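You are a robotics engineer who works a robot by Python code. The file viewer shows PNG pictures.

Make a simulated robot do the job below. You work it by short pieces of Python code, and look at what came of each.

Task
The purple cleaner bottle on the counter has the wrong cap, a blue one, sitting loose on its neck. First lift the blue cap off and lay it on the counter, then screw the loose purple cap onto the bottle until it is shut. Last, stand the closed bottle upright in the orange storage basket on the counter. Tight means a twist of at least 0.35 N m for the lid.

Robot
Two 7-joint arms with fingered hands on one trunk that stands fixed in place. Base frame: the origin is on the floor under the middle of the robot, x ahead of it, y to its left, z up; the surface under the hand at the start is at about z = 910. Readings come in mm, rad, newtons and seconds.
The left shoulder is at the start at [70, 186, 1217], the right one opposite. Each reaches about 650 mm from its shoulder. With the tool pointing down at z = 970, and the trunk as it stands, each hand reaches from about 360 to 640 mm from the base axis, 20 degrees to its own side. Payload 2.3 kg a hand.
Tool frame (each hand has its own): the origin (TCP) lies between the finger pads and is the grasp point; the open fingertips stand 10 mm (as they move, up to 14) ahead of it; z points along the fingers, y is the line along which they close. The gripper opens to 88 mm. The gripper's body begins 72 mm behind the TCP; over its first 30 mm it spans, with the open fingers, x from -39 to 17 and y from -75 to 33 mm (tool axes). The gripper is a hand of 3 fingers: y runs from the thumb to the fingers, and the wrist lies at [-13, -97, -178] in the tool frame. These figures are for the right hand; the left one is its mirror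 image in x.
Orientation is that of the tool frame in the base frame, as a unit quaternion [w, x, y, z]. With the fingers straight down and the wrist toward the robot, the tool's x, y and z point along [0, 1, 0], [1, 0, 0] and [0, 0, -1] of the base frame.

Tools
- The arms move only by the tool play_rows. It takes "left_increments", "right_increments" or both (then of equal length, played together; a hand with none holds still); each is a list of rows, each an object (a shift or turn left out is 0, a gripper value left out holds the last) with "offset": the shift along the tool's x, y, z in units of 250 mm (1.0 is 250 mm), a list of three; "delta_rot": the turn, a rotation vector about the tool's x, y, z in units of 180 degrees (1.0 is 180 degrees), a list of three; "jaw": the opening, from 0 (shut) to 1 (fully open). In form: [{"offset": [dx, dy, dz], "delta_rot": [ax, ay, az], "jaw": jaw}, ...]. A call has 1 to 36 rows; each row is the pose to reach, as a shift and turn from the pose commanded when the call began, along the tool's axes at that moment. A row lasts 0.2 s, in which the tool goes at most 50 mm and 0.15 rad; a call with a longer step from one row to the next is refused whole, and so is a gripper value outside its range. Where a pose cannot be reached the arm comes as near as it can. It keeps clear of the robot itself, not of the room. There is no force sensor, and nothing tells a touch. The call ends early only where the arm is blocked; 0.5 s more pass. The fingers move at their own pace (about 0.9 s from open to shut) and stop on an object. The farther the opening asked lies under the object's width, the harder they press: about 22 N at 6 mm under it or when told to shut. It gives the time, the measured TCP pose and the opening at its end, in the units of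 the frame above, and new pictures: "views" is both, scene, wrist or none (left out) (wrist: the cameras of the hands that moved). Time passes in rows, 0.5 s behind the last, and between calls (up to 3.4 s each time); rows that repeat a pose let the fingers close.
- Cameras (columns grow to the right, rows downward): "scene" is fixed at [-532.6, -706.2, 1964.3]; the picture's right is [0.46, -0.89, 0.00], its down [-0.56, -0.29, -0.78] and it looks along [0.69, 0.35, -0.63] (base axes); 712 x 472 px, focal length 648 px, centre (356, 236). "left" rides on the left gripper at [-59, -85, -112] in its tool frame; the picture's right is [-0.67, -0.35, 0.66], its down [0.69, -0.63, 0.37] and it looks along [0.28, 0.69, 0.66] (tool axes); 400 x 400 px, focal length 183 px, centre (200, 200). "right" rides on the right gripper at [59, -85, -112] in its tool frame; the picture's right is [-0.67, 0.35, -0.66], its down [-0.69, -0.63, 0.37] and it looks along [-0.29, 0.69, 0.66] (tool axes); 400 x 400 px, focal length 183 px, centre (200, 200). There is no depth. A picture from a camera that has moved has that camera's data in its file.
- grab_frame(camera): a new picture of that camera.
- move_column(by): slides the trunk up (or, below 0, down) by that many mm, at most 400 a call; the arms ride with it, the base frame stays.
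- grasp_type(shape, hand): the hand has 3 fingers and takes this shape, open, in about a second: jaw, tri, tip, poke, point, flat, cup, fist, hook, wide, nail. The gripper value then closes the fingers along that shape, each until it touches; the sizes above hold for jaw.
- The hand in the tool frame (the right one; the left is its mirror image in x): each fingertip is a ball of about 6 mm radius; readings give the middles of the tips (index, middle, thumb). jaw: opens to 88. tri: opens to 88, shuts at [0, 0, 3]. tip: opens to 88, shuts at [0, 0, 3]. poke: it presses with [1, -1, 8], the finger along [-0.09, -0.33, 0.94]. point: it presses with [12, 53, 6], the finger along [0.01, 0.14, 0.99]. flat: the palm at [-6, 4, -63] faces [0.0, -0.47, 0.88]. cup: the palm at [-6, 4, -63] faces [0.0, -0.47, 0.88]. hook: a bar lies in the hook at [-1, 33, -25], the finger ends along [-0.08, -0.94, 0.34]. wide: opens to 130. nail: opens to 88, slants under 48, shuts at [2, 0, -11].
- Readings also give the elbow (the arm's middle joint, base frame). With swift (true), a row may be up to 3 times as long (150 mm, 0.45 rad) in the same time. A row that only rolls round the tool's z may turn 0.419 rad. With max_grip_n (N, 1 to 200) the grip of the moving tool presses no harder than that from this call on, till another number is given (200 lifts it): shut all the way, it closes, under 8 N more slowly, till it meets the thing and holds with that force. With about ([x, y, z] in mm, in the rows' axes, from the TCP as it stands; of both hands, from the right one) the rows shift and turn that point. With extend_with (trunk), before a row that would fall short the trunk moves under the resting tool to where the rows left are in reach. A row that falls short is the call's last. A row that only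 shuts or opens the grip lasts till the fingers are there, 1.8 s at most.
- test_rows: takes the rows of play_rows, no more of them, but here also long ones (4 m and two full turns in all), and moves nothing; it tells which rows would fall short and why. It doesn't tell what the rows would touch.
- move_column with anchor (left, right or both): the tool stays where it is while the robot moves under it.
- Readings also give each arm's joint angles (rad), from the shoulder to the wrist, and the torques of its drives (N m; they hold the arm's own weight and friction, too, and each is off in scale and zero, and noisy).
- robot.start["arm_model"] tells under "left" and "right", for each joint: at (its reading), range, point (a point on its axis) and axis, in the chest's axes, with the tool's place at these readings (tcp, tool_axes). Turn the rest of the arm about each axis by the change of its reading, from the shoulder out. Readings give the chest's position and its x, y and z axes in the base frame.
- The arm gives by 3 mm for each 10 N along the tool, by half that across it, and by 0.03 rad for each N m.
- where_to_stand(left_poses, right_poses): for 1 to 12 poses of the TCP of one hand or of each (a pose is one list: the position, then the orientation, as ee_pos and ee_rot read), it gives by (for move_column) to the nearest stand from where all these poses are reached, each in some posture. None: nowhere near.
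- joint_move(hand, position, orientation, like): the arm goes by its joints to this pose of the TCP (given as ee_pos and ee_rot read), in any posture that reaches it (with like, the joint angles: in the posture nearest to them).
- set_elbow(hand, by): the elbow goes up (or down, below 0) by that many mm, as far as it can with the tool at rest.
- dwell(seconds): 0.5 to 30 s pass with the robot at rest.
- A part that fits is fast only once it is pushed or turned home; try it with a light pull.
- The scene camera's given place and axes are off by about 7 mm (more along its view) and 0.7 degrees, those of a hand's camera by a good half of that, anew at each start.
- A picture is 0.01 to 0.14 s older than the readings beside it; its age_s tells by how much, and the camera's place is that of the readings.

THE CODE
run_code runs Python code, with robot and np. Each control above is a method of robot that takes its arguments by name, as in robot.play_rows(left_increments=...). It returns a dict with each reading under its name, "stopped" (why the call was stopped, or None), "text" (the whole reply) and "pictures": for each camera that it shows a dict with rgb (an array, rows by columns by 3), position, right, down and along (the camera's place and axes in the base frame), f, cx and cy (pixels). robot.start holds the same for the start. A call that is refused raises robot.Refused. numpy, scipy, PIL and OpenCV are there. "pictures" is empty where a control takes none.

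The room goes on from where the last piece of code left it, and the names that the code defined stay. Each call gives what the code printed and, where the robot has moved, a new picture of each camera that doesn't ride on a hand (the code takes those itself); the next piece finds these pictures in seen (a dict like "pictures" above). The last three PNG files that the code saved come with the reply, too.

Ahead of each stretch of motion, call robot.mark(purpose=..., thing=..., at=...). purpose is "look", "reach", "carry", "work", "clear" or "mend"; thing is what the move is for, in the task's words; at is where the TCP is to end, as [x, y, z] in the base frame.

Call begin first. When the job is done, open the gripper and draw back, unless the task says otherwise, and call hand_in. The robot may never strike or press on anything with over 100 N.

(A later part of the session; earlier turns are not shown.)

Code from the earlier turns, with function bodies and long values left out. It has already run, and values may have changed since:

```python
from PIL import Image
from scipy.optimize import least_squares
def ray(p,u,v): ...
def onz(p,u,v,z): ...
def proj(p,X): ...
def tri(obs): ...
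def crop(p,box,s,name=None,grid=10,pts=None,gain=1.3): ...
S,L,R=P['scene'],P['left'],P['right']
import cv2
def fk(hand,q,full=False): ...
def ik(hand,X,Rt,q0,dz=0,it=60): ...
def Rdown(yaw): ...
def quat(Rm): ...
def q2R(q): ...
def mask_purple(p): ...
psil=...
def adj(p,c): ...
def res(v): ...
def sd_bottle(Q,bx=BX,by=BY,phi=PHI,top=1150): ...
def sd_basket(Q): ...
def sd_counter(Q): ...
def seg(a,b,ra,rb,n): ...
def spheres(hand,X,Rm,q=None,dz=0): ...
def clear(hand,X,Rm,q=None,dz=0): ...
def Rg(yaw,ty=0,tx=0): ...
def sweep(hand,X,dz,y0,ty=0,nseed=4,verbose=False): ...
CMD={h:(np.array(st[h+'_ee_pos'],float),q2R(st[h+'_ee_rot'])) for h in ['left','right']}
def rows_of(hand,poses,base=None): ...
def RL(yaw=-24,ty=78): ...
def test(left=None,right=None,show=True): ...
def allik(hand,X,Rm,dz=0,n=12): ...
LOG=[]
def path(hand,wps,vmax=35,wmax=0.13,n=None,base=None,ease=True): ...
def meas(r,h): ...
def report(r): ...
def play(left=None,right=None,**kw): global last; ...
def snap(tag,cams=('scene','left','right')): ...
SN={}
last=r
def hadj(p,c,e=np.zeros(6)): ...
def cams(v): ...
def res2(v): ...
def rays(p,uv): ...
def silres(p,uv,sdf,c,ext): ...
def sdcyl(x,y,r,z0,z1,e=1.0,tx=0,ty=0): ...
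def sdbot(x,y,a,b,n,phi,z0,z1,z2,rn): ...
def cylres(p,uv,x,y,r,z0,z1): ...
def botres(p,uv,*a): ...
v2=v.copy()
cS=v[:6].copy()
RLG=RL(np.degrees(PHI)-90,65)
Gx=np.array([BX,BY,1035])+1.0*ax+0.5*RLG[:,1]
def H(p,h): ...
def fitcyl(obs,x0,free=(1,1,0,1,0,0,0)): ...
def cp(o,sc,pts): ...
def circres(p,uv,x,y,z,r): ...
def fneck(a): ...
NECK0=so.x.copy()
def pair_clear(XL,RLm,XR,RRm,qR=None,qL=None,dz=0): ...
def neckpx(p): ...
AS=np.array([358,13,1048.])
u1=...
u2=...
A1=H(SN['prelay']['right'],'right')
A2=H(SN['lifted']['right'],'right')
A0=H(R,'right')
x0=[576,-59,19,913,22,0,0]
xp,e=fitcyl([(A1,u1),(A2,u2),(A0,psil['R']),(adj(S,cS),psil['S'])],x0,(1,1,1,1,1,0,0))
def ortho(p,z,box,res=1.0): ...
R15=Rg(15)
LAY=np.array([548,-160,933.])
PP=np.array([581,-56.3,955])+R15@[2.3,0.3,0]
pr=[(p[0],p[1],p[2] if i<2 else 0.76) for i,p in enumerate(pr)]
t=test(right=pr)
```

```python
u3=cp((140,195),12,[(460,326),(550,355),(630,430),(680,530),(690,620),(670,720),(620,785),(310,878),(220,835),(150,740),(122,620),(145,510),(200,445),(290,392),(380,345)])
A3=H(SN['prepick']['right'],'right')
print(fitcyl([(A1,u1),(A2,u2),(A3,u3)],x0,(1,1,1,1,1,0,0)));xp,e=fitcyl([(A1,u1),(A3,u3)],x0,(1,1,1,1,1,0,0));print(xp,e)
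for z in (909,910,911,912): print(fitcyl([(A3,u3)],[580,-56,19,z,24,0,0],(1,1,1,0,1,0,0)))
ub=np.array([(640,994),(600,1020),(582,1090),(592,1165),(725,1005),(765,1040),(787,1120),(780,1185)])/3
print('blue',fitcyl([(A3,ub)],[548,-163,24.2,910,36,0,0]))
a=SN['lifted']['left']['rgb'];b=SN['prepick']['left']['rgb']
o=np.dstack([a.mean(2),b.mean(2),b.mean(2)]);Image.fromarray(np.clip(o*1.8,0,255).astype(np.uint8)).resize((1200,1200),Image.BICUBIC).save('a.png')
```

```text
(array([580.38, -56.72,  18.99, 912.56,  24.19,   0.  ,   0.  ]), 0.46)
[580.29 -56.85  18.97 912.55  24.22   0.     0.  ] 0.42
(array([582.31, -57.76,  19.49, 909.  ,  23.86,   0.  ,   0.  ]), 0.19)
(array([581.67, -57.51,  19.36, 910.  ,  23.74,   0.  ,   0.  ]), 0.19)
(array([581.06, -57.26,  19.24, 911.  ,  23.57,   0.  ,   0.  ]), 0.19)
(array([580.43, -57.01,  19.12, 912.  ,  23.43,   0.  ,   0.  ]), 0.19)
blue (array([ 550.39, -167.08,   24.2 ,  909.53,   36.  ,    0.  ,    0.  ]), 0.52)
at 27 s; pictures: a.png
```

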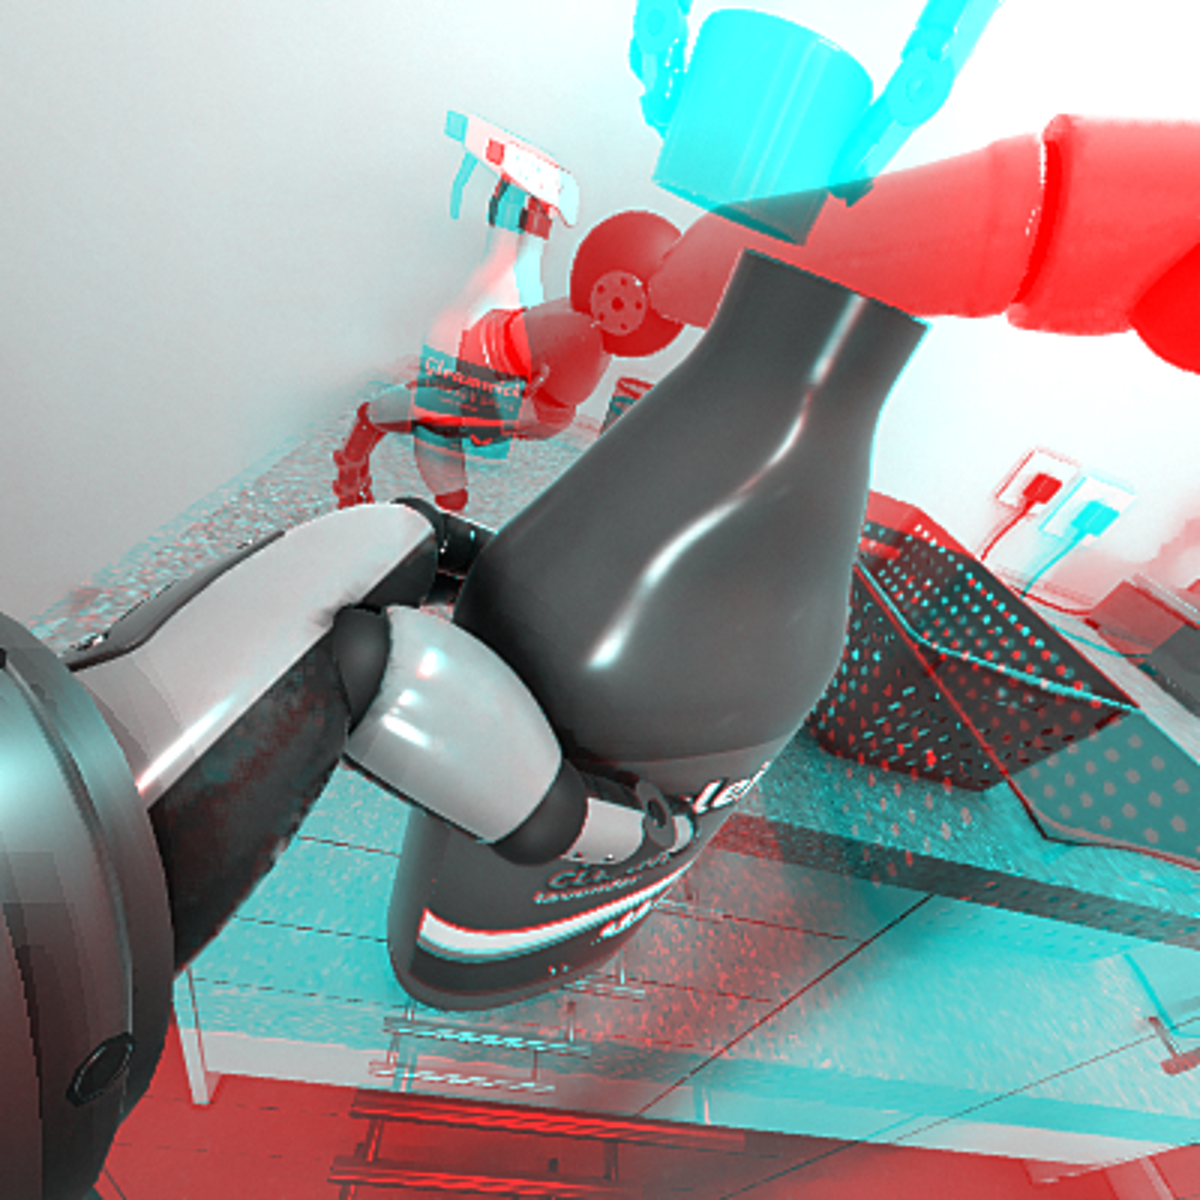

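```python
PG=np.array([580.5,-54.5,927.])
robot.mark(purpose='reach',thing='purple cap',at=list(map(float,PG)))
pr=[(PG+[0,0,z],R15,j) for z,j in [(22,.72),(12,.66),(4,.6),(0,.56),(0,.46),(0,.36),(0,.15)]]
r=play(right=pr)
s=snap('gripped',('right',))
robot.mark(purpose='carry',thing='purple cap',at=[575,-60,965])
r=play(right=[(PG+d,R15,.15) for d in np.array([(0,0,4),(0,0,14),(-2,-2,28),(-5,-5,38)])])
s=snap('picked');crop(s['right'],(0,0,400,400),3,'a.png',grid=20);crop(s['right'],(155,195,235,275),12,'b.png',gain=2);crop(SN['gripped']['right'],(155,195,235,275),12,'c.png',gain=2);
```

```text
t 30.1 stopped None chest [9.2, 2.3, 1217.7]
left [ 357.2   16.8 1049.5] err [-0.8  3.8  1.5] rot err deg [-0.2   0.08 -0.1 ] w 51.8 tips [[-4.0, 33.6, 3.8], [10.1, 35.0, 3.1], [1.2, -32.4, 3.8]]
   q [0.815, 0.97, 2.032, 1.997, 1.916, 0.483, -2.702] tau [9.05, 0.07, 7.79, 3.47, 0.82, -1.34, 0.23] elbow [183.7, 361.2, 1124.5]
right [580.8 -56.  927.2] err [ 0.3 -1.5  0.2] rot err deg [-0.11  0.23 -0.05] w 30.9 tips [[5.6, 22.3, 3.2], [-9.2, 23.4, 3.2], [0.1, -21.0, 1.9]]
   q [1.517, -0.072, 0.62, 0.518, -0.899, -0.468, 0.279] tau [7.97, 0.0, 0.86, -1.9, -0.01, 0.38, 0.06] elbow [295.8, -157.2, 1188.3]
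t 31.9 stopped None chest [9.2, 2.3, 1218.1]
left [ 357.1   16.8 1049.5] err [-0.9  3.8  1.5] rot err deg [-0.29  0.03 -0.05] w 51.6 tips [[-4.6, 34.7, 3.4], [11.4, 34.3, 3.3], [0.7, -32.8, 2.8]]
   q [0.81, 0.969, 2.033, 1.993, 1.92, 0.483, -2.709] tau [9.55, -0.34, 7.56, 3.23, 0.82, -1.38, 0.21] elbow [183.5, 361.1, 1126.2]
right [575.5 -59.3 965.2] err [0.  0.2 0.2] rot err deg [-0.11  0.23 -0.05] w 30.9 tips [[5.6, 22.3, 3.2], [-9.2, 23.4, 3.2], [0.1, -21.0, 1.9]]
   q [1.716, 0.01, 0.616, 0.81, -1.037, -0.449, 0.473] tau [7.51, 0.04, 1.27, -2.13, 0.02, 0.33, 0.01] elbow [299.6, -174.5, 1233.9]
at 32 s; pictures: scene, a.png, b.png, c.png
```

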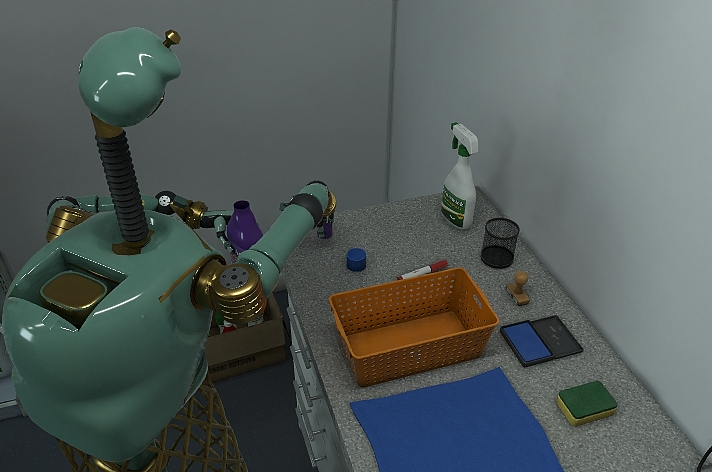

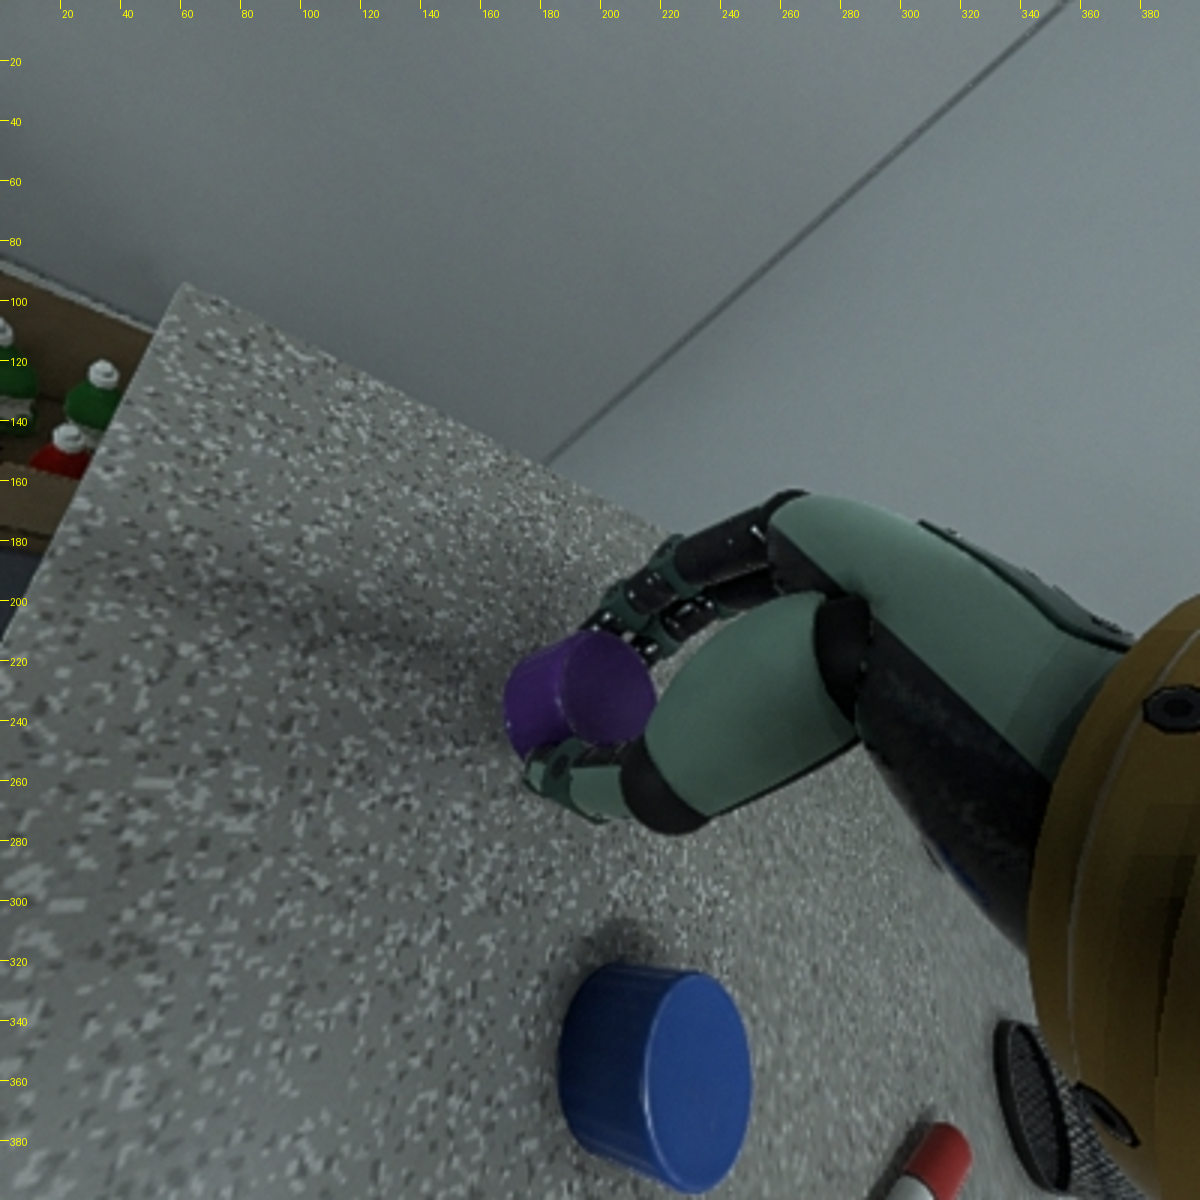

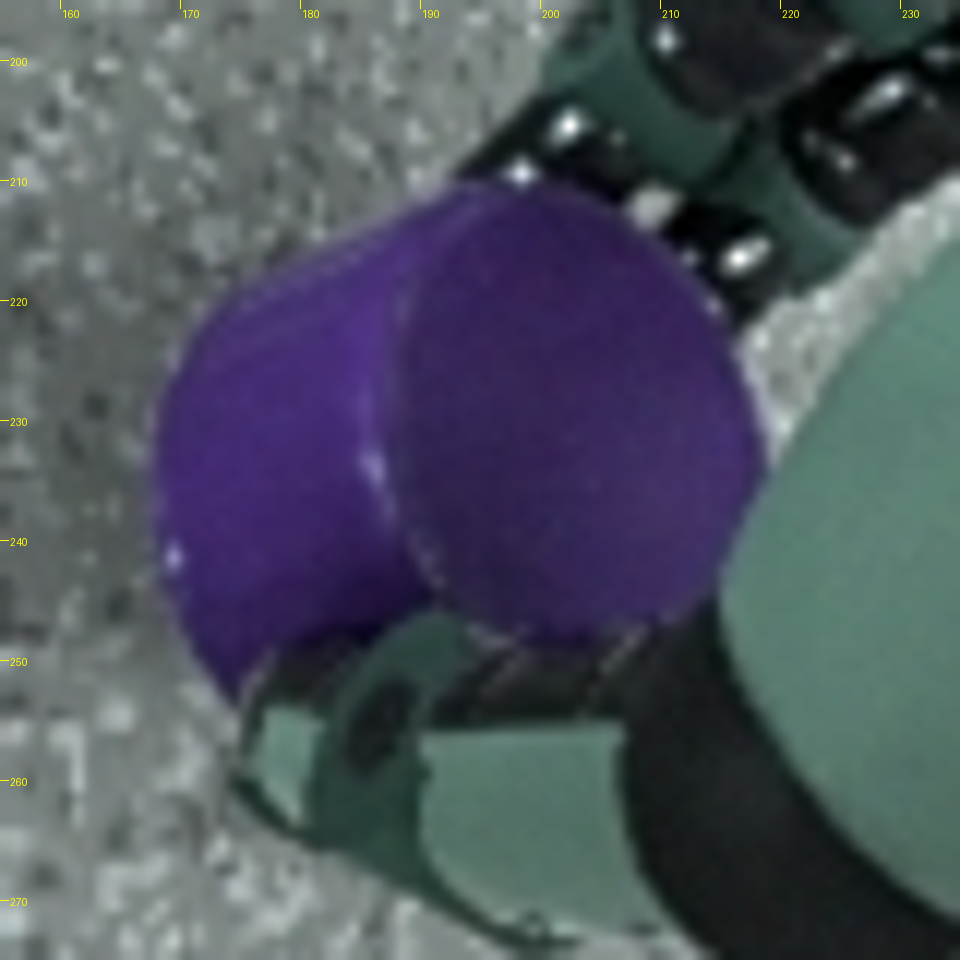

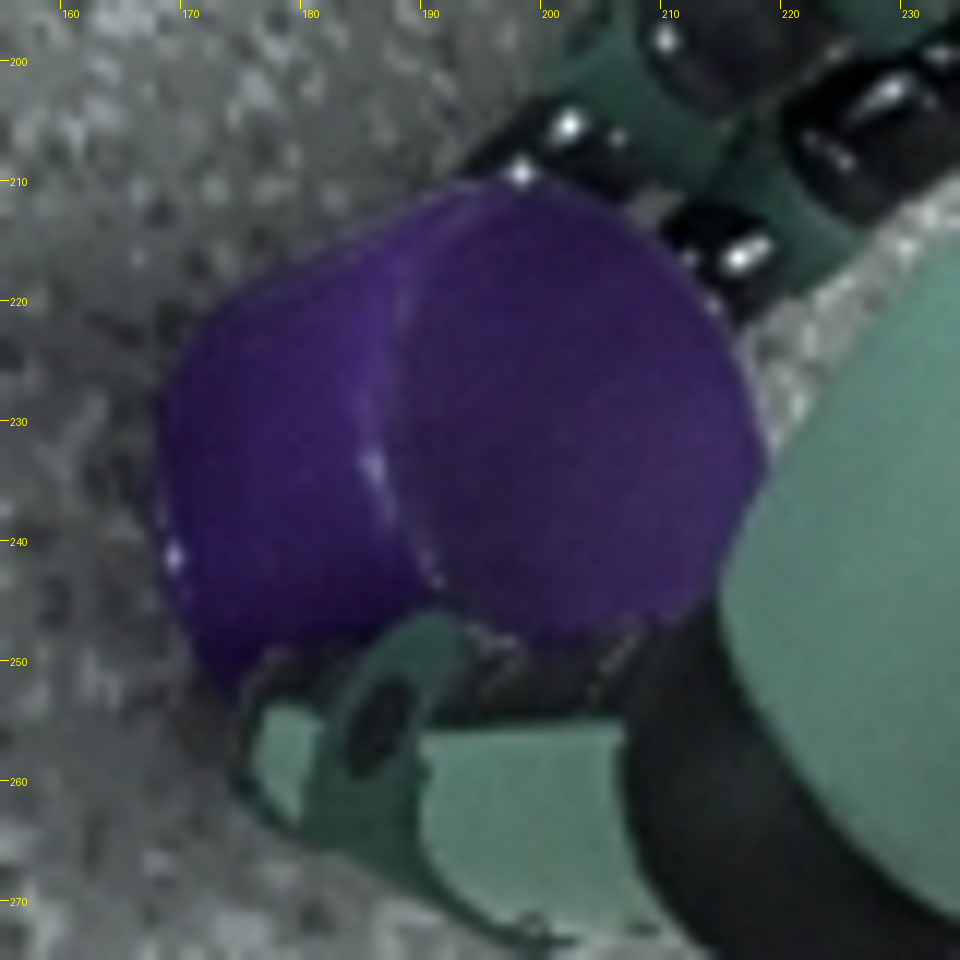

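```python
uP=cp((155,195),12,[(520,180),(600,198),(680,260),(740,360),(765,445),(450,190),(350,240),(240,292),(180,360),(153,470),(172,590),(215,685)])
A4=H(SN['picked']['right'],'right');X,Rm=SN['picked']['right']['hand']
for fr in [(1,1,0,1,0,0,0),(1,1,0,1,1,0,0),(1,1,0,1,0,1,1)]:
    xc,e=fitcyl([(A4,uP)],[575,-61,19.2,949,23.7,0,0],fr);print(xc,e,'bottom centre in tool',Rm.T@(np.r_[xc[:2],xc[3]]-X))
NB=np.array([416,-112.]);GB=np.r_[NB+(Gx[:2]-NECK0[:2]),1035.5]
pr=path('right',[((555,-95,1060),Rg(30)),((505,-125,1165),Rg(62)),((450,-120,1195),Rg(95)),((416,-112,1192),Rg(115))],vmax=30,wmax=0.125)
plm=path('left',[(GB+[-12,22,13],RLG),(GB+[0,0,9],RLG)],vmax=17)+[(GB+[0,0,z],RLG,.3) for z in (5,2,0)]
pl=[(AS,RLG,.3)]*(len(pr)-len(plm))+plm
print(len(pr),len(plm))
q=np.array(last['right_joint angles']);cl=[]
for a,b in zip(pl,pr):
    q,e=ik('right',b[0],b[1],q);cl.append(pair_clear(a[0],a[1],b[0],b[1],q)+(float((b[0][2]-16-(a[0][2]+109)).round()),float(np.hypot(*(a[0]-b[0])[:2]).round())))
print(cl)
t=test(pl,pr)
test(pl[-10::3],pr[3::4]+[pr[-1],((416,-112,1138),Rg(115))]+[((416,-112,1138),Rg(y)) for y in range(95,-101,-20)])
```

```text
[578.32 -59.52  19.2  950.38  23.7    0.     0.  ] 0.23 bottom centre in tool [-0.93  2.74 14.8 ]
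[579.21 -59.72  19.2  949.06  24.27   0.     0.  ] 0.22 bottom centre in tool [-1.35  3.55 16.13]
[578.63 -59.52  19.2  949.99  23.7   -0.04  -0.03] 0.15 bottom centre in tool [-1.    3.04 15.2 ]
18 14
[(42.0, 65.0, -198.0, 229.0), (57.0, 70.0, -178.0, 229.0), (82.0, 79.0, -152.0, 228.0), (109.0, 85.0, -126.0, 226.0), (135.0, 93.0, -102.0, 219.0), (151.0, 106.0, -76.0, 207.0), (152.0, 120.0, -50.0, 189.0), (145.0, 135.0, -28.0, 171.0), (139.0, 127.0, -11.0, 150.0), (131.0, 105.0, -2.0, 128.0), (124.0, 86.0, 7.0, 106.0), (122.0, 72.0, 14.0, 84.0), (117.0, 64.0, 20.0, 61.0), (99.0, 63.0, 24.0, 41.0), (84.0, 62.0, 25.0, 26.0), (77.0, 65.0, 29.0, 14.0), (73.0, 68.0, 30.0, 5.0), (72.0, 70.0, 32.0, 2.0)]
every row is in reach
every row is in reach
at 32 s; pictures: scene
```

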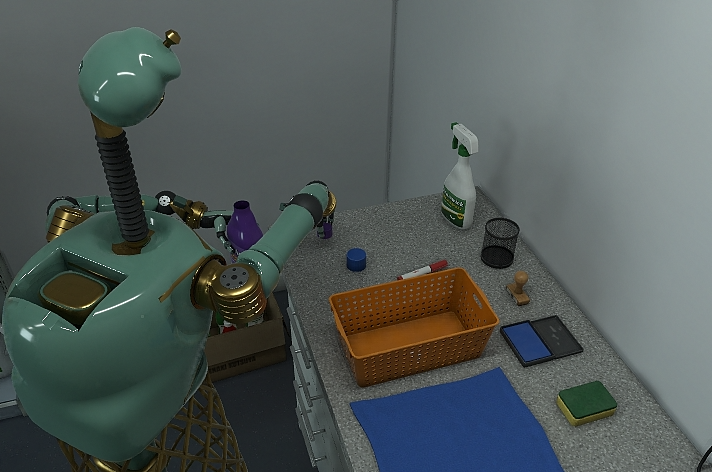

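```python
R115=Rg(115)
HV=np.r_[NB,1170]-R115@[-1.3,2,0]
pr=path('right',[((555,-95,1060),Rg(30)),((505,-125,1165),Rg(62)),((450,-120,1192),Rg(95)),(HV+[0,0,14],R115)],vmax=30,wmax=0.125)
pl=[(AS,RLG,.3)]*(len(pr)-len(plm))+plm
pr+=[(HV+[0,0,z],R115,.15) for z in (6,0)]
t=test(pl,pr)
if 'every row' in t:
    robot.mark(purpose='carry',thing='purple cap and purple cleaner bottle',at=list(map(float,HV)))
    r=play(left=pl,right=pr)
    s=snap('hover');crop(s['right'],(0,0,400,400),3,'a.png',grid=20);crop(s['left'],(0,0,400,400),3,'b.png',grid=20);crop(s['left'],(220,0,370,140),8,'c.png',gain=1.6);
```

```text
every row is in reach
t 36.3 stopped None chest [7.8, -1.0, 1218.0]
left [ 415.  -108.6 1037.5] err [-0.7   1.66  2.  ] rot err deg [-0.23 -0.05 -0.01] w 52.6 tips [[-4.6, 34.7, 3.4], [10.0, 35.0, 3.2], [0.7, -32.8, 2.8]]
   q [1.026, 0.401, 1.85, 1.515, 1.669, 0.429, -2.487] tau [8.28, -1.57, 5.61, 2.6, 0.49, -0.61, 0.09] elbow [259.4, 256.0, 1109.4]
right [ 413.7 -116.9 1173.3] err [-1.97 -2.54  3.3 ] rot err deg [ 0.45  0.1  -0.04] w 30.9 tips [[4.7, 22.8, 2.9], [-10.5, 22.3, 1.9], [0.1, -21.0, 1.9]]
   q [1.998, 0.487, 1.365, 0.967, -0.602, -1.71, -1.415] tau [4.38, -0.92, 0.84, -0.29, -0.2, -0.11, -0.03] elbow [264.6, -273.3, 1300.9]
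at 36 s; pictures: scene, a.png, b.png, c.png
```

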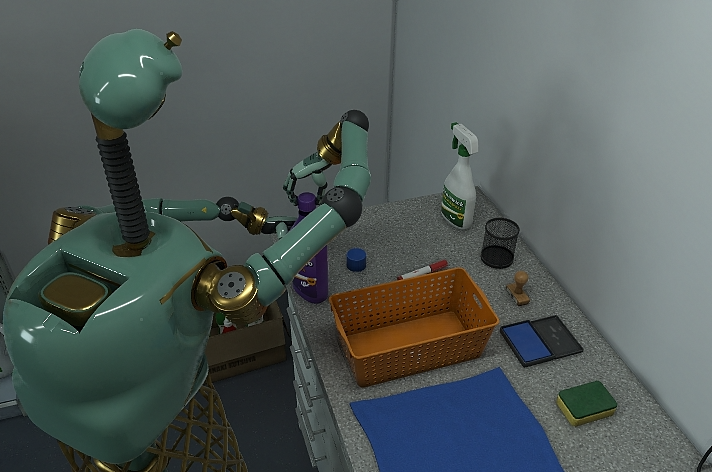

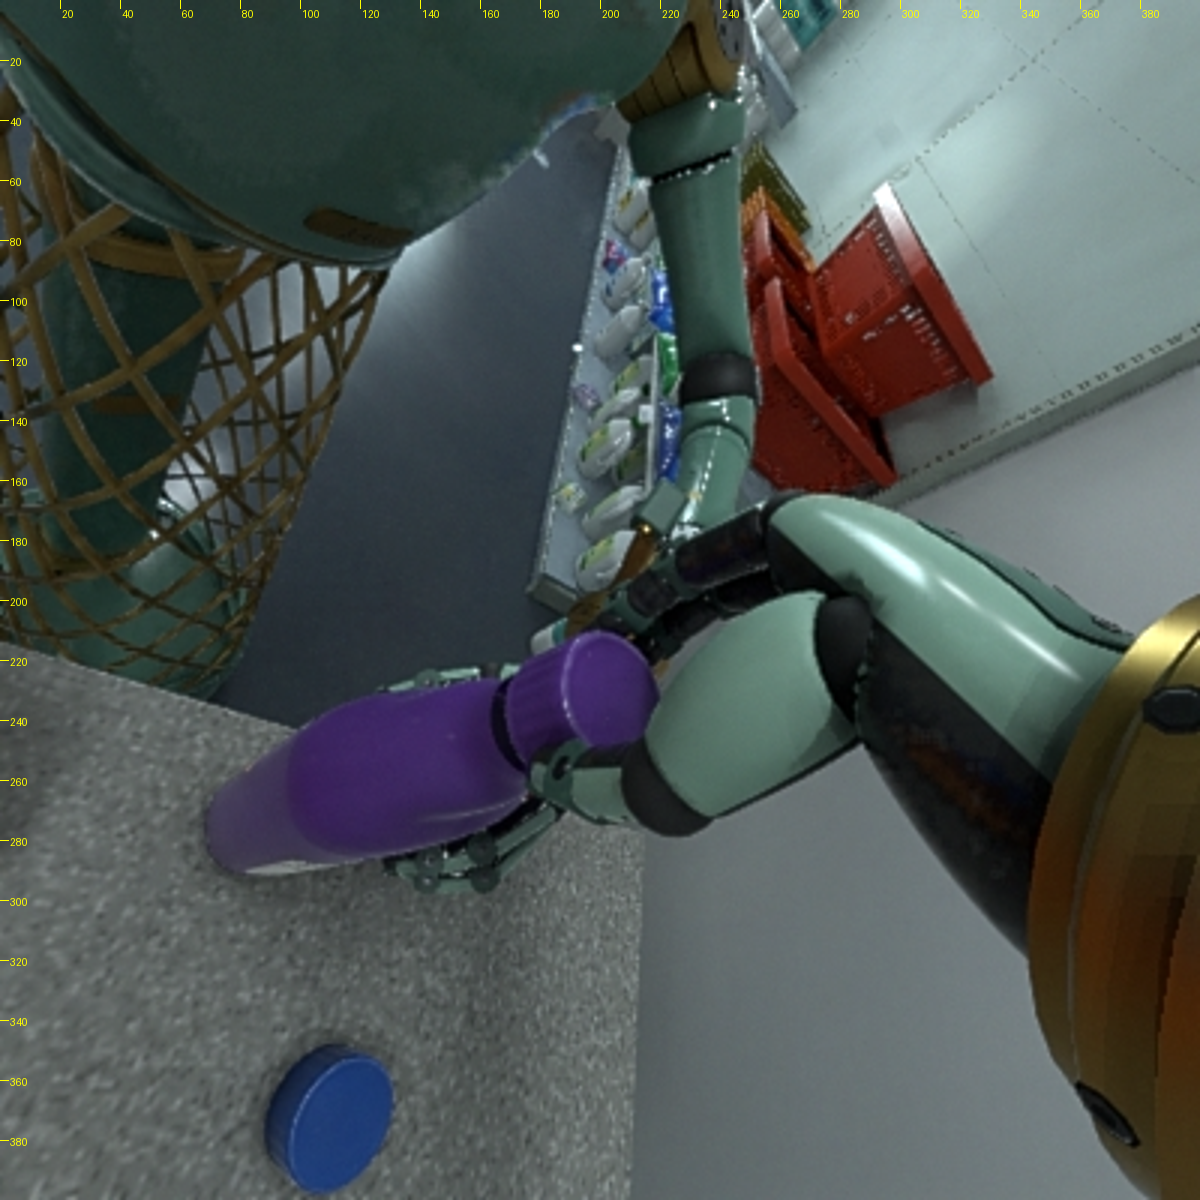

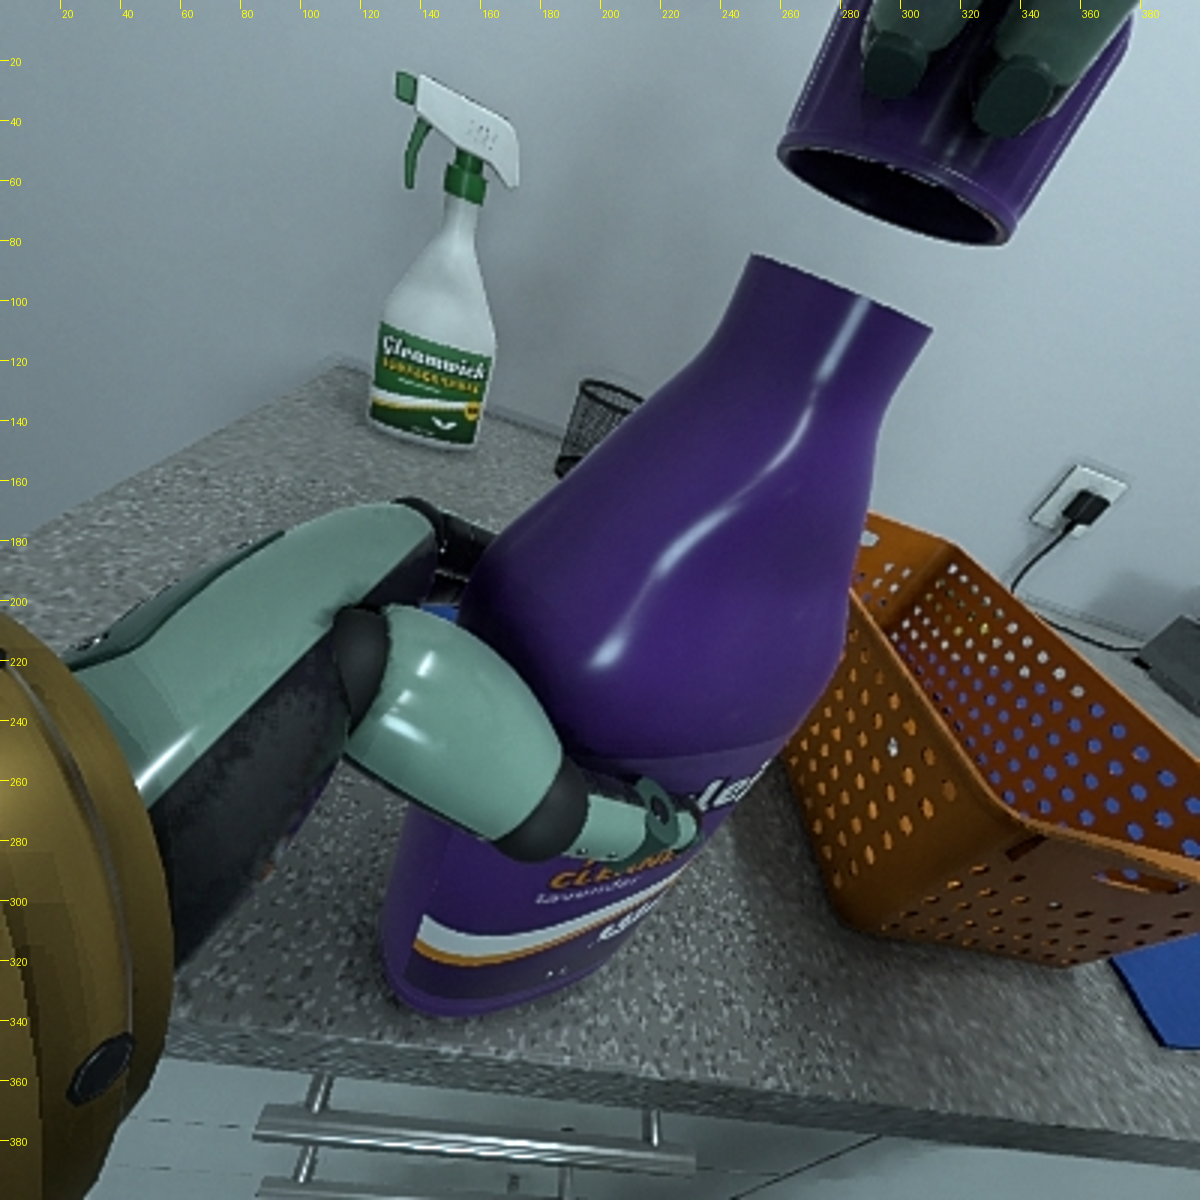

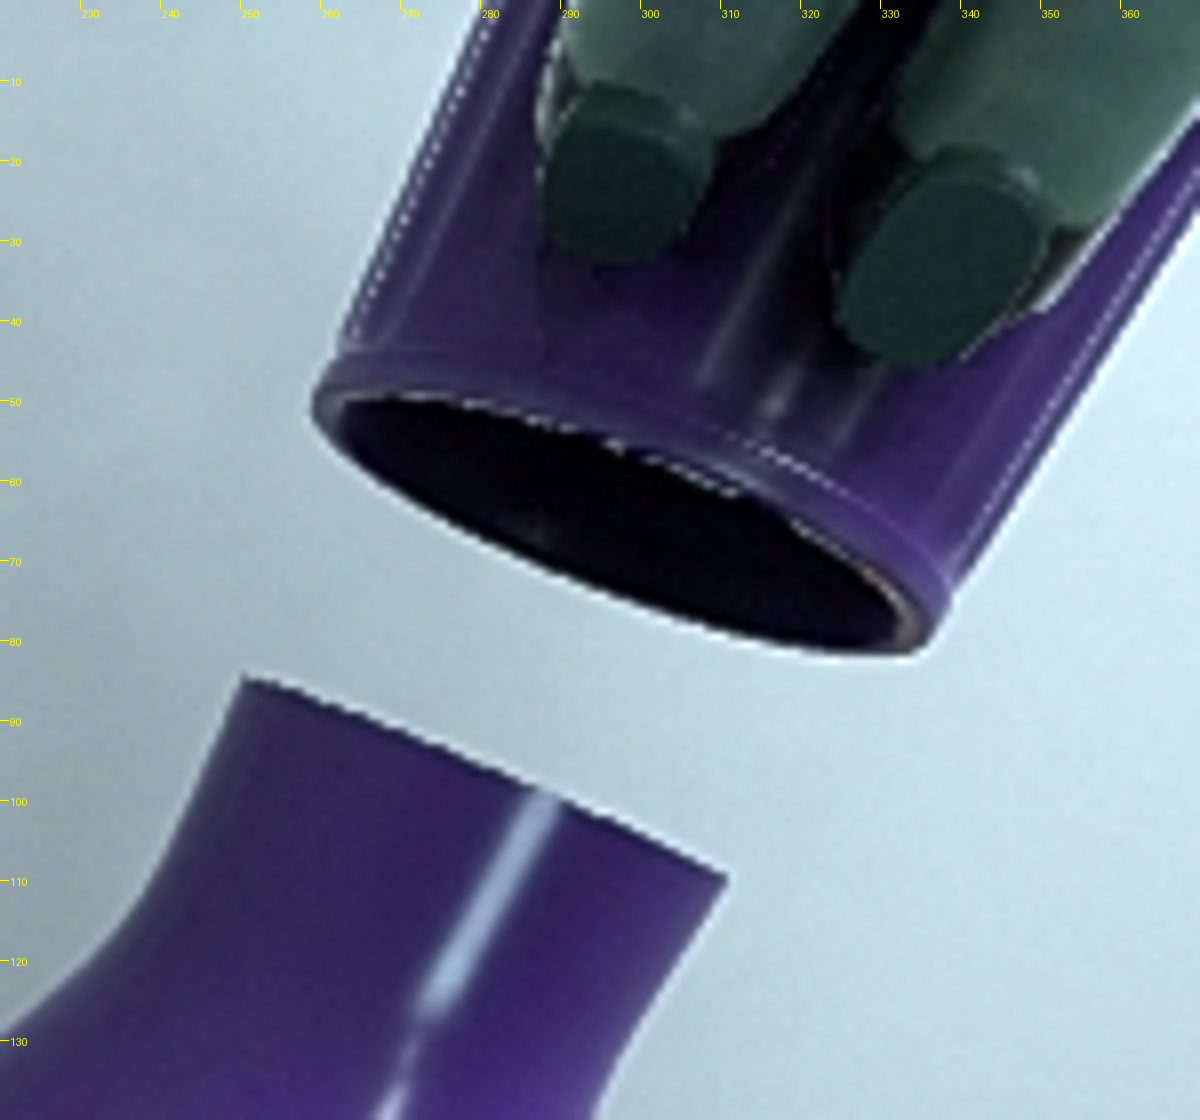

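```python
s=SN['hover']
crop(s['right'],(140,200,230,285),12,'a.png',gain=1.8);crop(s['scene'],(280,170,335,225),16,'b.png',gain=1.8);crop(s['right'],(60,205,190,305),9,'c.png',gain=1.6);
```

```text
at 36 s; pictures: a.png, b.png, c.png
```

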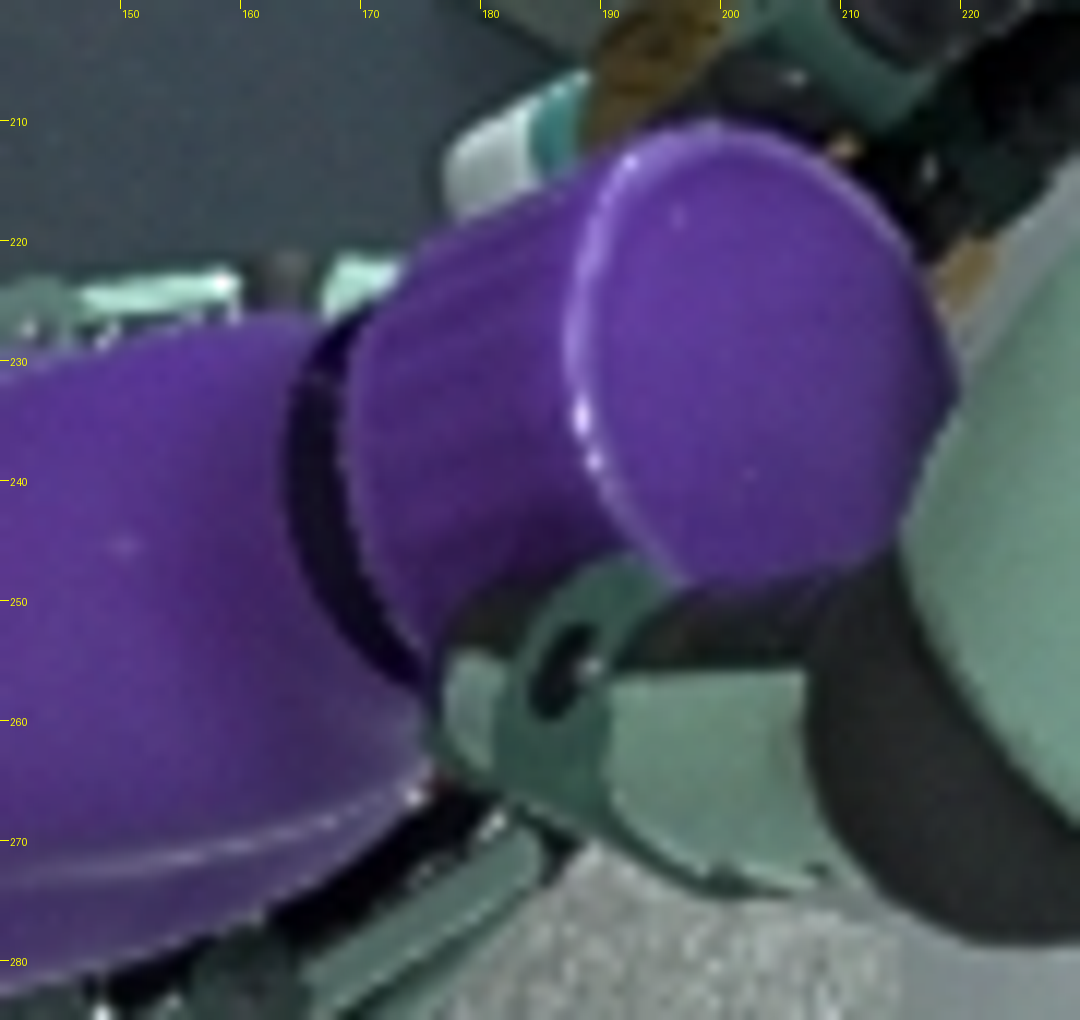

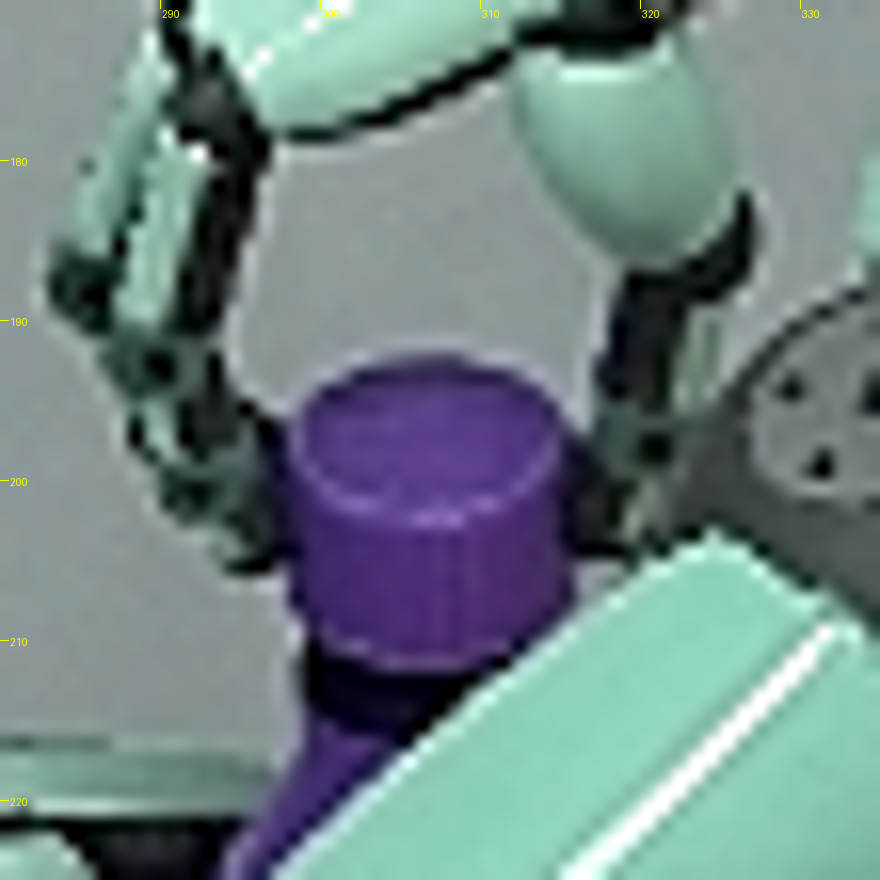

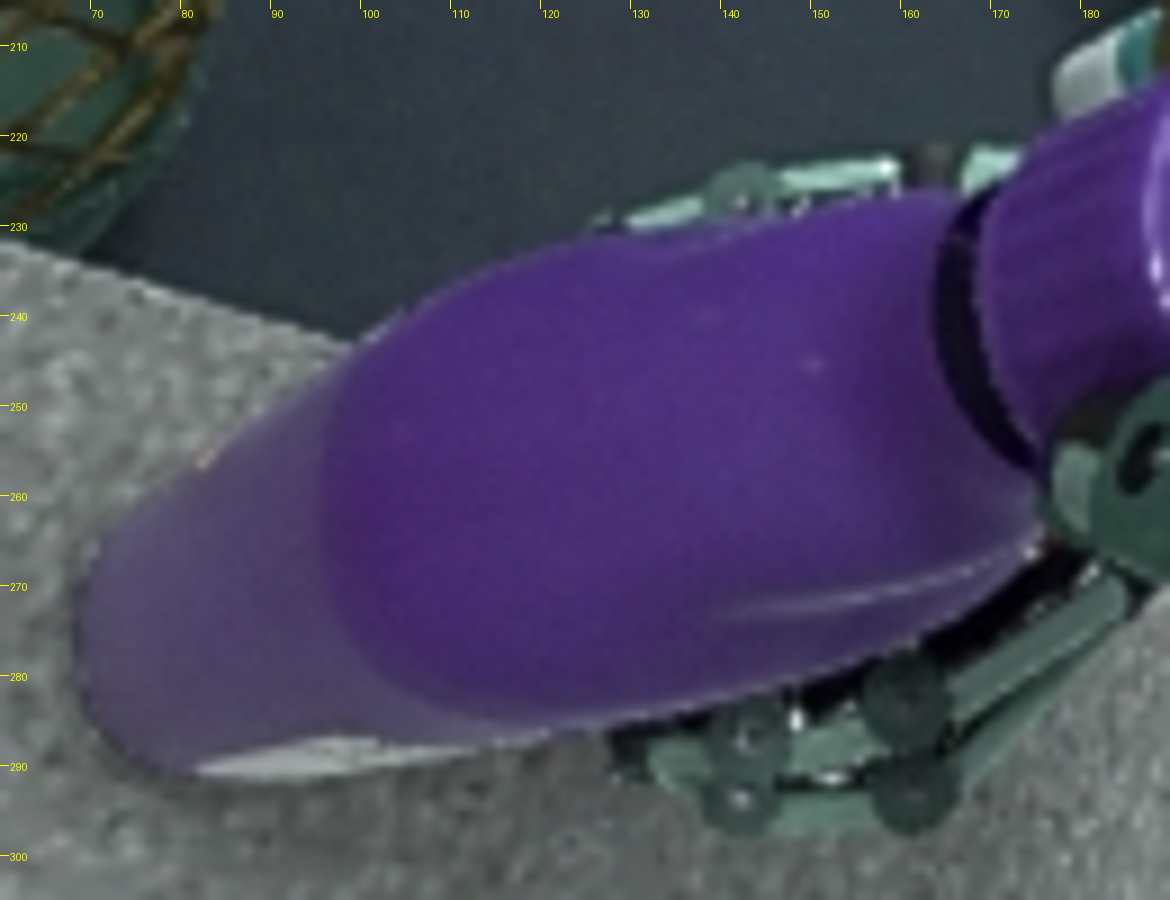

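```python
s=SN['hover'];Lc=H(s['left'],'left');Rc=H(s['right'],'right');Sc=adj(s['scene'],cS)
cL_side=cp((220,0),8,[(470,5),(420,130),(370,260),(340,335),(1195,215),(1100,365),(1020,485),(965,570)])
cL_rim=cp((220,0),8,[(311,405),(335,445),(420,505),(520,555),(650,610),(780,648),(880,657),(925,645)])
cR=cp((140,200),12,[(710,120),(790,140),(870,195),(925,280),(955,375),(620,143),(540,188),(450,230)])
cR_rim=cp((140,200),12,[(385,292),(350,350),(338,440),(352,530),(385,610),(415,655)])
nL=cp((220,0),8,[(242,680),(215,740),(185,805),(330,700),(450,750),(600,815),(690,857),(727,882),(690,938),(655,992)])
nR=cp((140,200),12,[(350,315),(310,355),(287,420),(285,500),(305,580),(350,645),(405,686)])
cSn=cp((280,170),16,[(425,352),(500,365),(555,410),(572,520),(575,590),(490,660),(420,674),(340,655),(290,590),(285,500),(290,425),(345,370)])
nS=cp((280,170),16,[(300,665),(310,700),(345,727),(390,738)])
def fj(a):
    cx_,cy_,cz,tx,ty,nx,ny,nz,rc,rn,h,rr=a[:12]
    R_=adj(Rc,np.r_[a[12:15],0,0,0]);S_=adj(Sc,np.r_[a[15:18],0,0,0])
    c0=(cx_,cy_,cz+h/2);side=sdcyl(cx_,cy_,rc,cz,cz+h,1.2,tx,ty)
    rim=sdcyl(cx_-tx*(h/2-1),cy_-ty*(h/2-1),rr,cz,cz+2,0.3,tx,ty)
    return np.r_[silres(Lc,cL_side,side,c0,45)/.4,silres(Lc,cL_rim,rim,c0,45)/.4,silres(R_,cR,side,c0,45)/.4,silres(R_,cR_rim,rim,c0,45)/.4,
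      silres(Lc,nL,sdcyl(nx,ny,rn,1100,nz,0.2),(nx,ny,nz),45)/.4,circres(R_,nR,nx,ny,nz,rn-0.2)/.35,silres(S_,cSn,side,c0,45)/.35,circres(S_,nS,nx,ny,nz,rn-0.2)/1.0,
      a[12:15]/2,a[15:18]/5,(rc-19.2)/.3,(rn-16.7)/.3,(h-23.7)/.7,(rr-rc-.3)/.2]
so=least_squares(fj,[415,-113,1157,0,0,416,-112,1143,19.2,16.7,23.7,19.5,0,0,0,0,0,0],x_scale=[1,1,1,.03,.03]+[1]*13,loss='soft_l1')
a=so.x;print(so.cost,len(so.fun));print(a);cov=np.linalg.inv(so.jac.T@so.jac);print(np.sqrt(np.diag(cov)))
capb=np.array([a[0]-a[3]*a[10]/2,a[1]-a[4]*a[10]/2,a[2]]);print('cap bottom',capb,'neck',a[5:8],'offset',a[5:8]-capb,'tilt deg',np.degrees(a[3:5]))
for i in (0,1):
    w=np.zeros(18);w[i]=1;w[5+i]=-1;w[3+i]=-12;print('sd',np.sqrt(w@cov@w))
X,Rm=s['right']['hand'];print('cap bottom in tool',Rm.T@(capb-X-a[12:15]))
# bottle axis from the left view
uBL=np.array([(640,415),(560,480),(500,530),(470,575),(400,840),(380,940),(395,990),(450,1017),(530,1002),(600,968),(660,912),(760,780),(815,700),(845,640),(862,530),(878,430)])/3
uBR=cp((60,205),9,[(78,640),(105,550),(200,455),(300,385),(400,320),(500,260),(600,236),(750,222),(900,192),(100,720),(170,775),(300,780),(480,748),(620,720),(800,680),(950,615)])
print(v2[18:28])
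def fb(b):
    x,y,phi,z0,tx,ty=b;sd=sdbot(x,y,v2[20],v2[21],v2[22],phi,z0,v2[25]+z0-v2[24],v2[26]+z0-v2[24],v2[27])
    def f(Q):
        Q=Q.copy();dz=Q[...,2]-1035;Q[...,0]-=tx*dz;Q[...,1]-=ty*dz;return sd(Q)
    return np.r_[silres(Lc,uBL,f,(x,y,1020),150),silres(adj(Rc,np.r_[a[12:15],0,0,0]),uBR,f,(x,y,1020),150),(x+tx*108-a[5])*2,(y+ty*108-a[6])*2]
sb=least_squares(fb,[416,-112,1.16,913,0,0],x_scale=[1,1,.02,1,.01,.01],loss='soft_l1');print(sb.x[:4],np.degrees(sb.x[4:]),sb.fun)
```

```text
10.64688900778447 73
[ 414.02 -112.8  1157.93   -0.     -0.01  412.97 -111.27 1144.08   19.2    16.52   24.12   19.52   -0.61   -0.     -1.63   -1.93    0.78    0.5 ]
[0.38 0.87 0.23 0.01 0.01 0.37 0.83 0.1  0.15 0.14 0.51 0.2  0.31 1.32 1.2  3.45 2.42 2.99]
cap bottom [ 414.04 -112.67 1157.93] neck [ 412.97 -111.27 1144.08] offset [ -1.06   1.39 -13.85] tilt deg [-0.08 -0.61]
sd 0.17710217578142404
sd 0.3277409786741826
cap bottom in tool [-2.62  3.34 13.77]
[ 431.99  -78.65   49.84   31.08    2.56    1.16  914.55 1062.58 1132.     19.59]
[ 413.27 -112.05    1.19  915.19] [-0.11  0.36] [-1.41 -0.18  0.84 -0.47 -0.48 -0.44 -0.71 -0.23 -0.17 -0.24  3.11  1.2  -1.46 -0.23  0.93 -4.1  -1.25 -1.58 -0.04 -0.1  -0.7   0.11 -0.49 -1.29  0.29 -1.71
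 -0.46  0.24  0.07 -0.41 -0.27 -0.5   0.16 -0.19]
at 36 s; pictures: none, as the robot has not moved
```

```python
g=robot.grab_frame(camera='left');print(g['text']);g2=robot.grab_frame(camera='right');print(g2['pictures']['right']['position'],SN['hover']['right']['position'])
def overlay(a,b,box,sc,name):
    o=np.dstack([a.mean(2),b.mean(2),b.mean(2)]);Image.fromarray(np.clip(o*1.6,0,255).astype(np.uint8)).crop(box).resize(((box[2]-box[0])*sc,(box[3]-box[1])*sc),Image.BICUBIC).save(name)
overlay(SN['hover']['left']['rgb'],g['pictures']['left']['rgb'],(220,0,370,140),6,'a.png')
print(last['text'])
x,r_=fk('right',last['right_joint angles']);print(x+np.array(last['chest position']),CMD['right'][0])
for lg in LOG:
    x,r_=fk('right',lg['right_joint angles']);print(np.array(lg['chest axes']).T@x+np.array(lg['chest position'])-lg['right_ee_pos'],lg['chest axes'][2])
```

```text
taken
[ 395.9 -218.9 1284.6] [ 395.9 -218.9 1284.6]
time_s: 36.3
left_ee_pos: [415.0, -108.6, 1037.5]
left_ee_rot: [0.296, 0.705, 0.461, -0.45]
left_gripper_width: 52.6
left_shape: jaw
left_fingertips: [[-4.6, 34.7, 3.4], [10.0, 35.0, 3.2], [0.7, -32.8, 2.8]]
left_joint angles: [1.026, 0.401, 1.85, 1.515, 1.669, 0.429, -2.487]
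left_joint torques: [8.28, -1.57, 5.61, 2.6, 0.49, -0.61, 0.09]
left_elbow: [259.4, 256.0, 1109.4]
right_ee_pos: [413.7, -116.9, 1173.3]
right_ee_rot: [0.0, -0.216, 0.976, 0.004]
right_gripper_width: 30.9
right_shape: jaw
right_fingertips: [[4.7, 22.8, 2.9], [-10.5, 22.3, 1.9], [0.1, -21.0, 1.9]]
right_joint angles: [1.998, 0.487, 1.365, 0.967, -0.602, -1.71, -1.415]
right_joint torques: [4.38, -0.92, 0.84, -0.29, -0.2, -0.11, -0.03]
right_elbow: [264.6, -273.3, 1300.9]
left joints allow a turn about the tool's z of: [0.0, 0.0]
right joints allow a turn about the tool's z of: [4.014, -0.175]
trunk travel left (down, up): [-775.0, 65.0]
chest position: [7.8, -1.0, 1218.0]
chest axes: [[1.0, 0.0001, -0.006], [-0.0001, 1.0, 0.0007], [0.006, -0.0007, 1.0]]
[ 409.92 -114.26 1177.44] [ 415.67 -114.36 1170.  ]
[-4.31  2.77  0.06] [0.0042, -0.0004, 1.0]
[-5.71  0.25  0.81] [0.0062, -0.0007, 1.0]
[-5.    0.81  2.87] [0.0058, -0.0007, 1.0]
[-3.87  2.07  0.87] [0.0077, -0.0011, 1.0]
[-2.73  0.56  1.3 ] [0.0072, 0.0003, 1.0]
[-2.5   1.38  1.86] [0.0072, 0.0005, 1.0]
[-3.86  2.54  1.23] [0.0073, 0.0014, 1.0]
[-3.23  3.82  1.08] [0.0073, 0.0014, 1.0]
[-3.95  2.71  0.67] [0.0073, 0.0013, 1.0]
[-4.01  2.71  1.65] [0.006, -0.0007, 1.0]
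at 36 s; pictures: a.png
```

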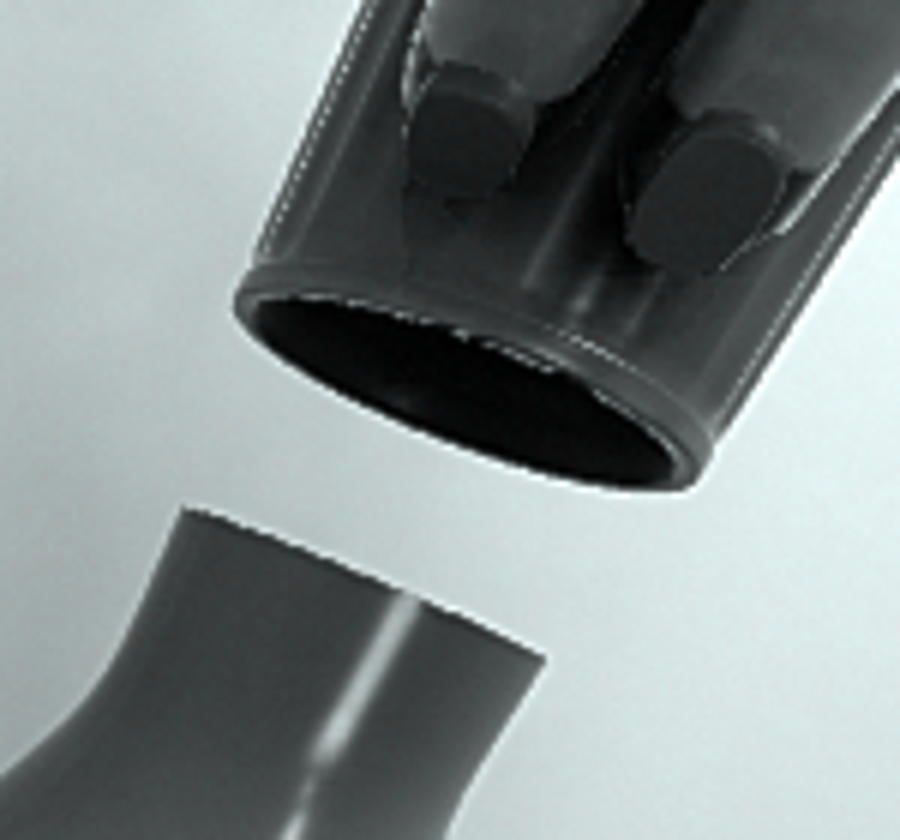

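```python
X0=CMD['right'][0].copy()
X1=X0+[-1.06,1.39,-12.3]
robot.mark(purpose='carry',thing='purple cap',at=list(map(float,X1)))
pr=[(X0+[-.7,1,-4],R115),(X0+[-1.06,1.39,-9],R115),(X1,R115)]
GB2=GB-[0,0,1.2]
r=play(left=[(GB-[0,0,.6],RLG),(GB2,RLG),(GB2,RLG)],right=pr)
s=snap('rim');crop(s['left'],(220,10,370,150),8,'a.png',gain=1.6);crop(s['right'],(140,200,230,285),12,'b.png',gain=1.8);crop(s['scene'],(280,175,335,230),16,'c.png',gain=1.8);
```

```text
t 37.4 stopped None chest [1.5, -2.1, 1219.9]
left [ 412.4 -108.6 1036.8] err [-3.3   1.66  2.5 ] rot err deg [-0.15 -0.18 -0.03] w 52.9 tips [[-4.6, 34.7, 3.4], [10.0, 35.0, 3.2], [0.7, -32.8, 2.8]]
   q [1.018, 0.391, 1.864, 1.487, 1.693, 0.442, -2.525] tau [7.72, -1.52, 4.61, 2.35, 0.36, -0.29, 0.03] elbow [262.1, 252.7, 1107.8]
right [ 411.1 -113.3 1168.2] err [-3.51 -0.33 10.5 ] rot err deg [ 1.08 -0.11 -0.29] w 32.1 tips [[4.6, 20.3, 3.1], [-8.4, 21.0, 0.5], [-1.0, -23.3, 1.6]]
   q [1.981, 0.489, 1.361, 0.97, -0.599, -1.691, -1.428] tau [-2.49, -2.3, -3.16, 1.43, -2.11, -0.13, -0.16] elbow [266.7, -272.8, 1296.6]
at 37 s; pictures: scene, a.png, b.png, c.png
```

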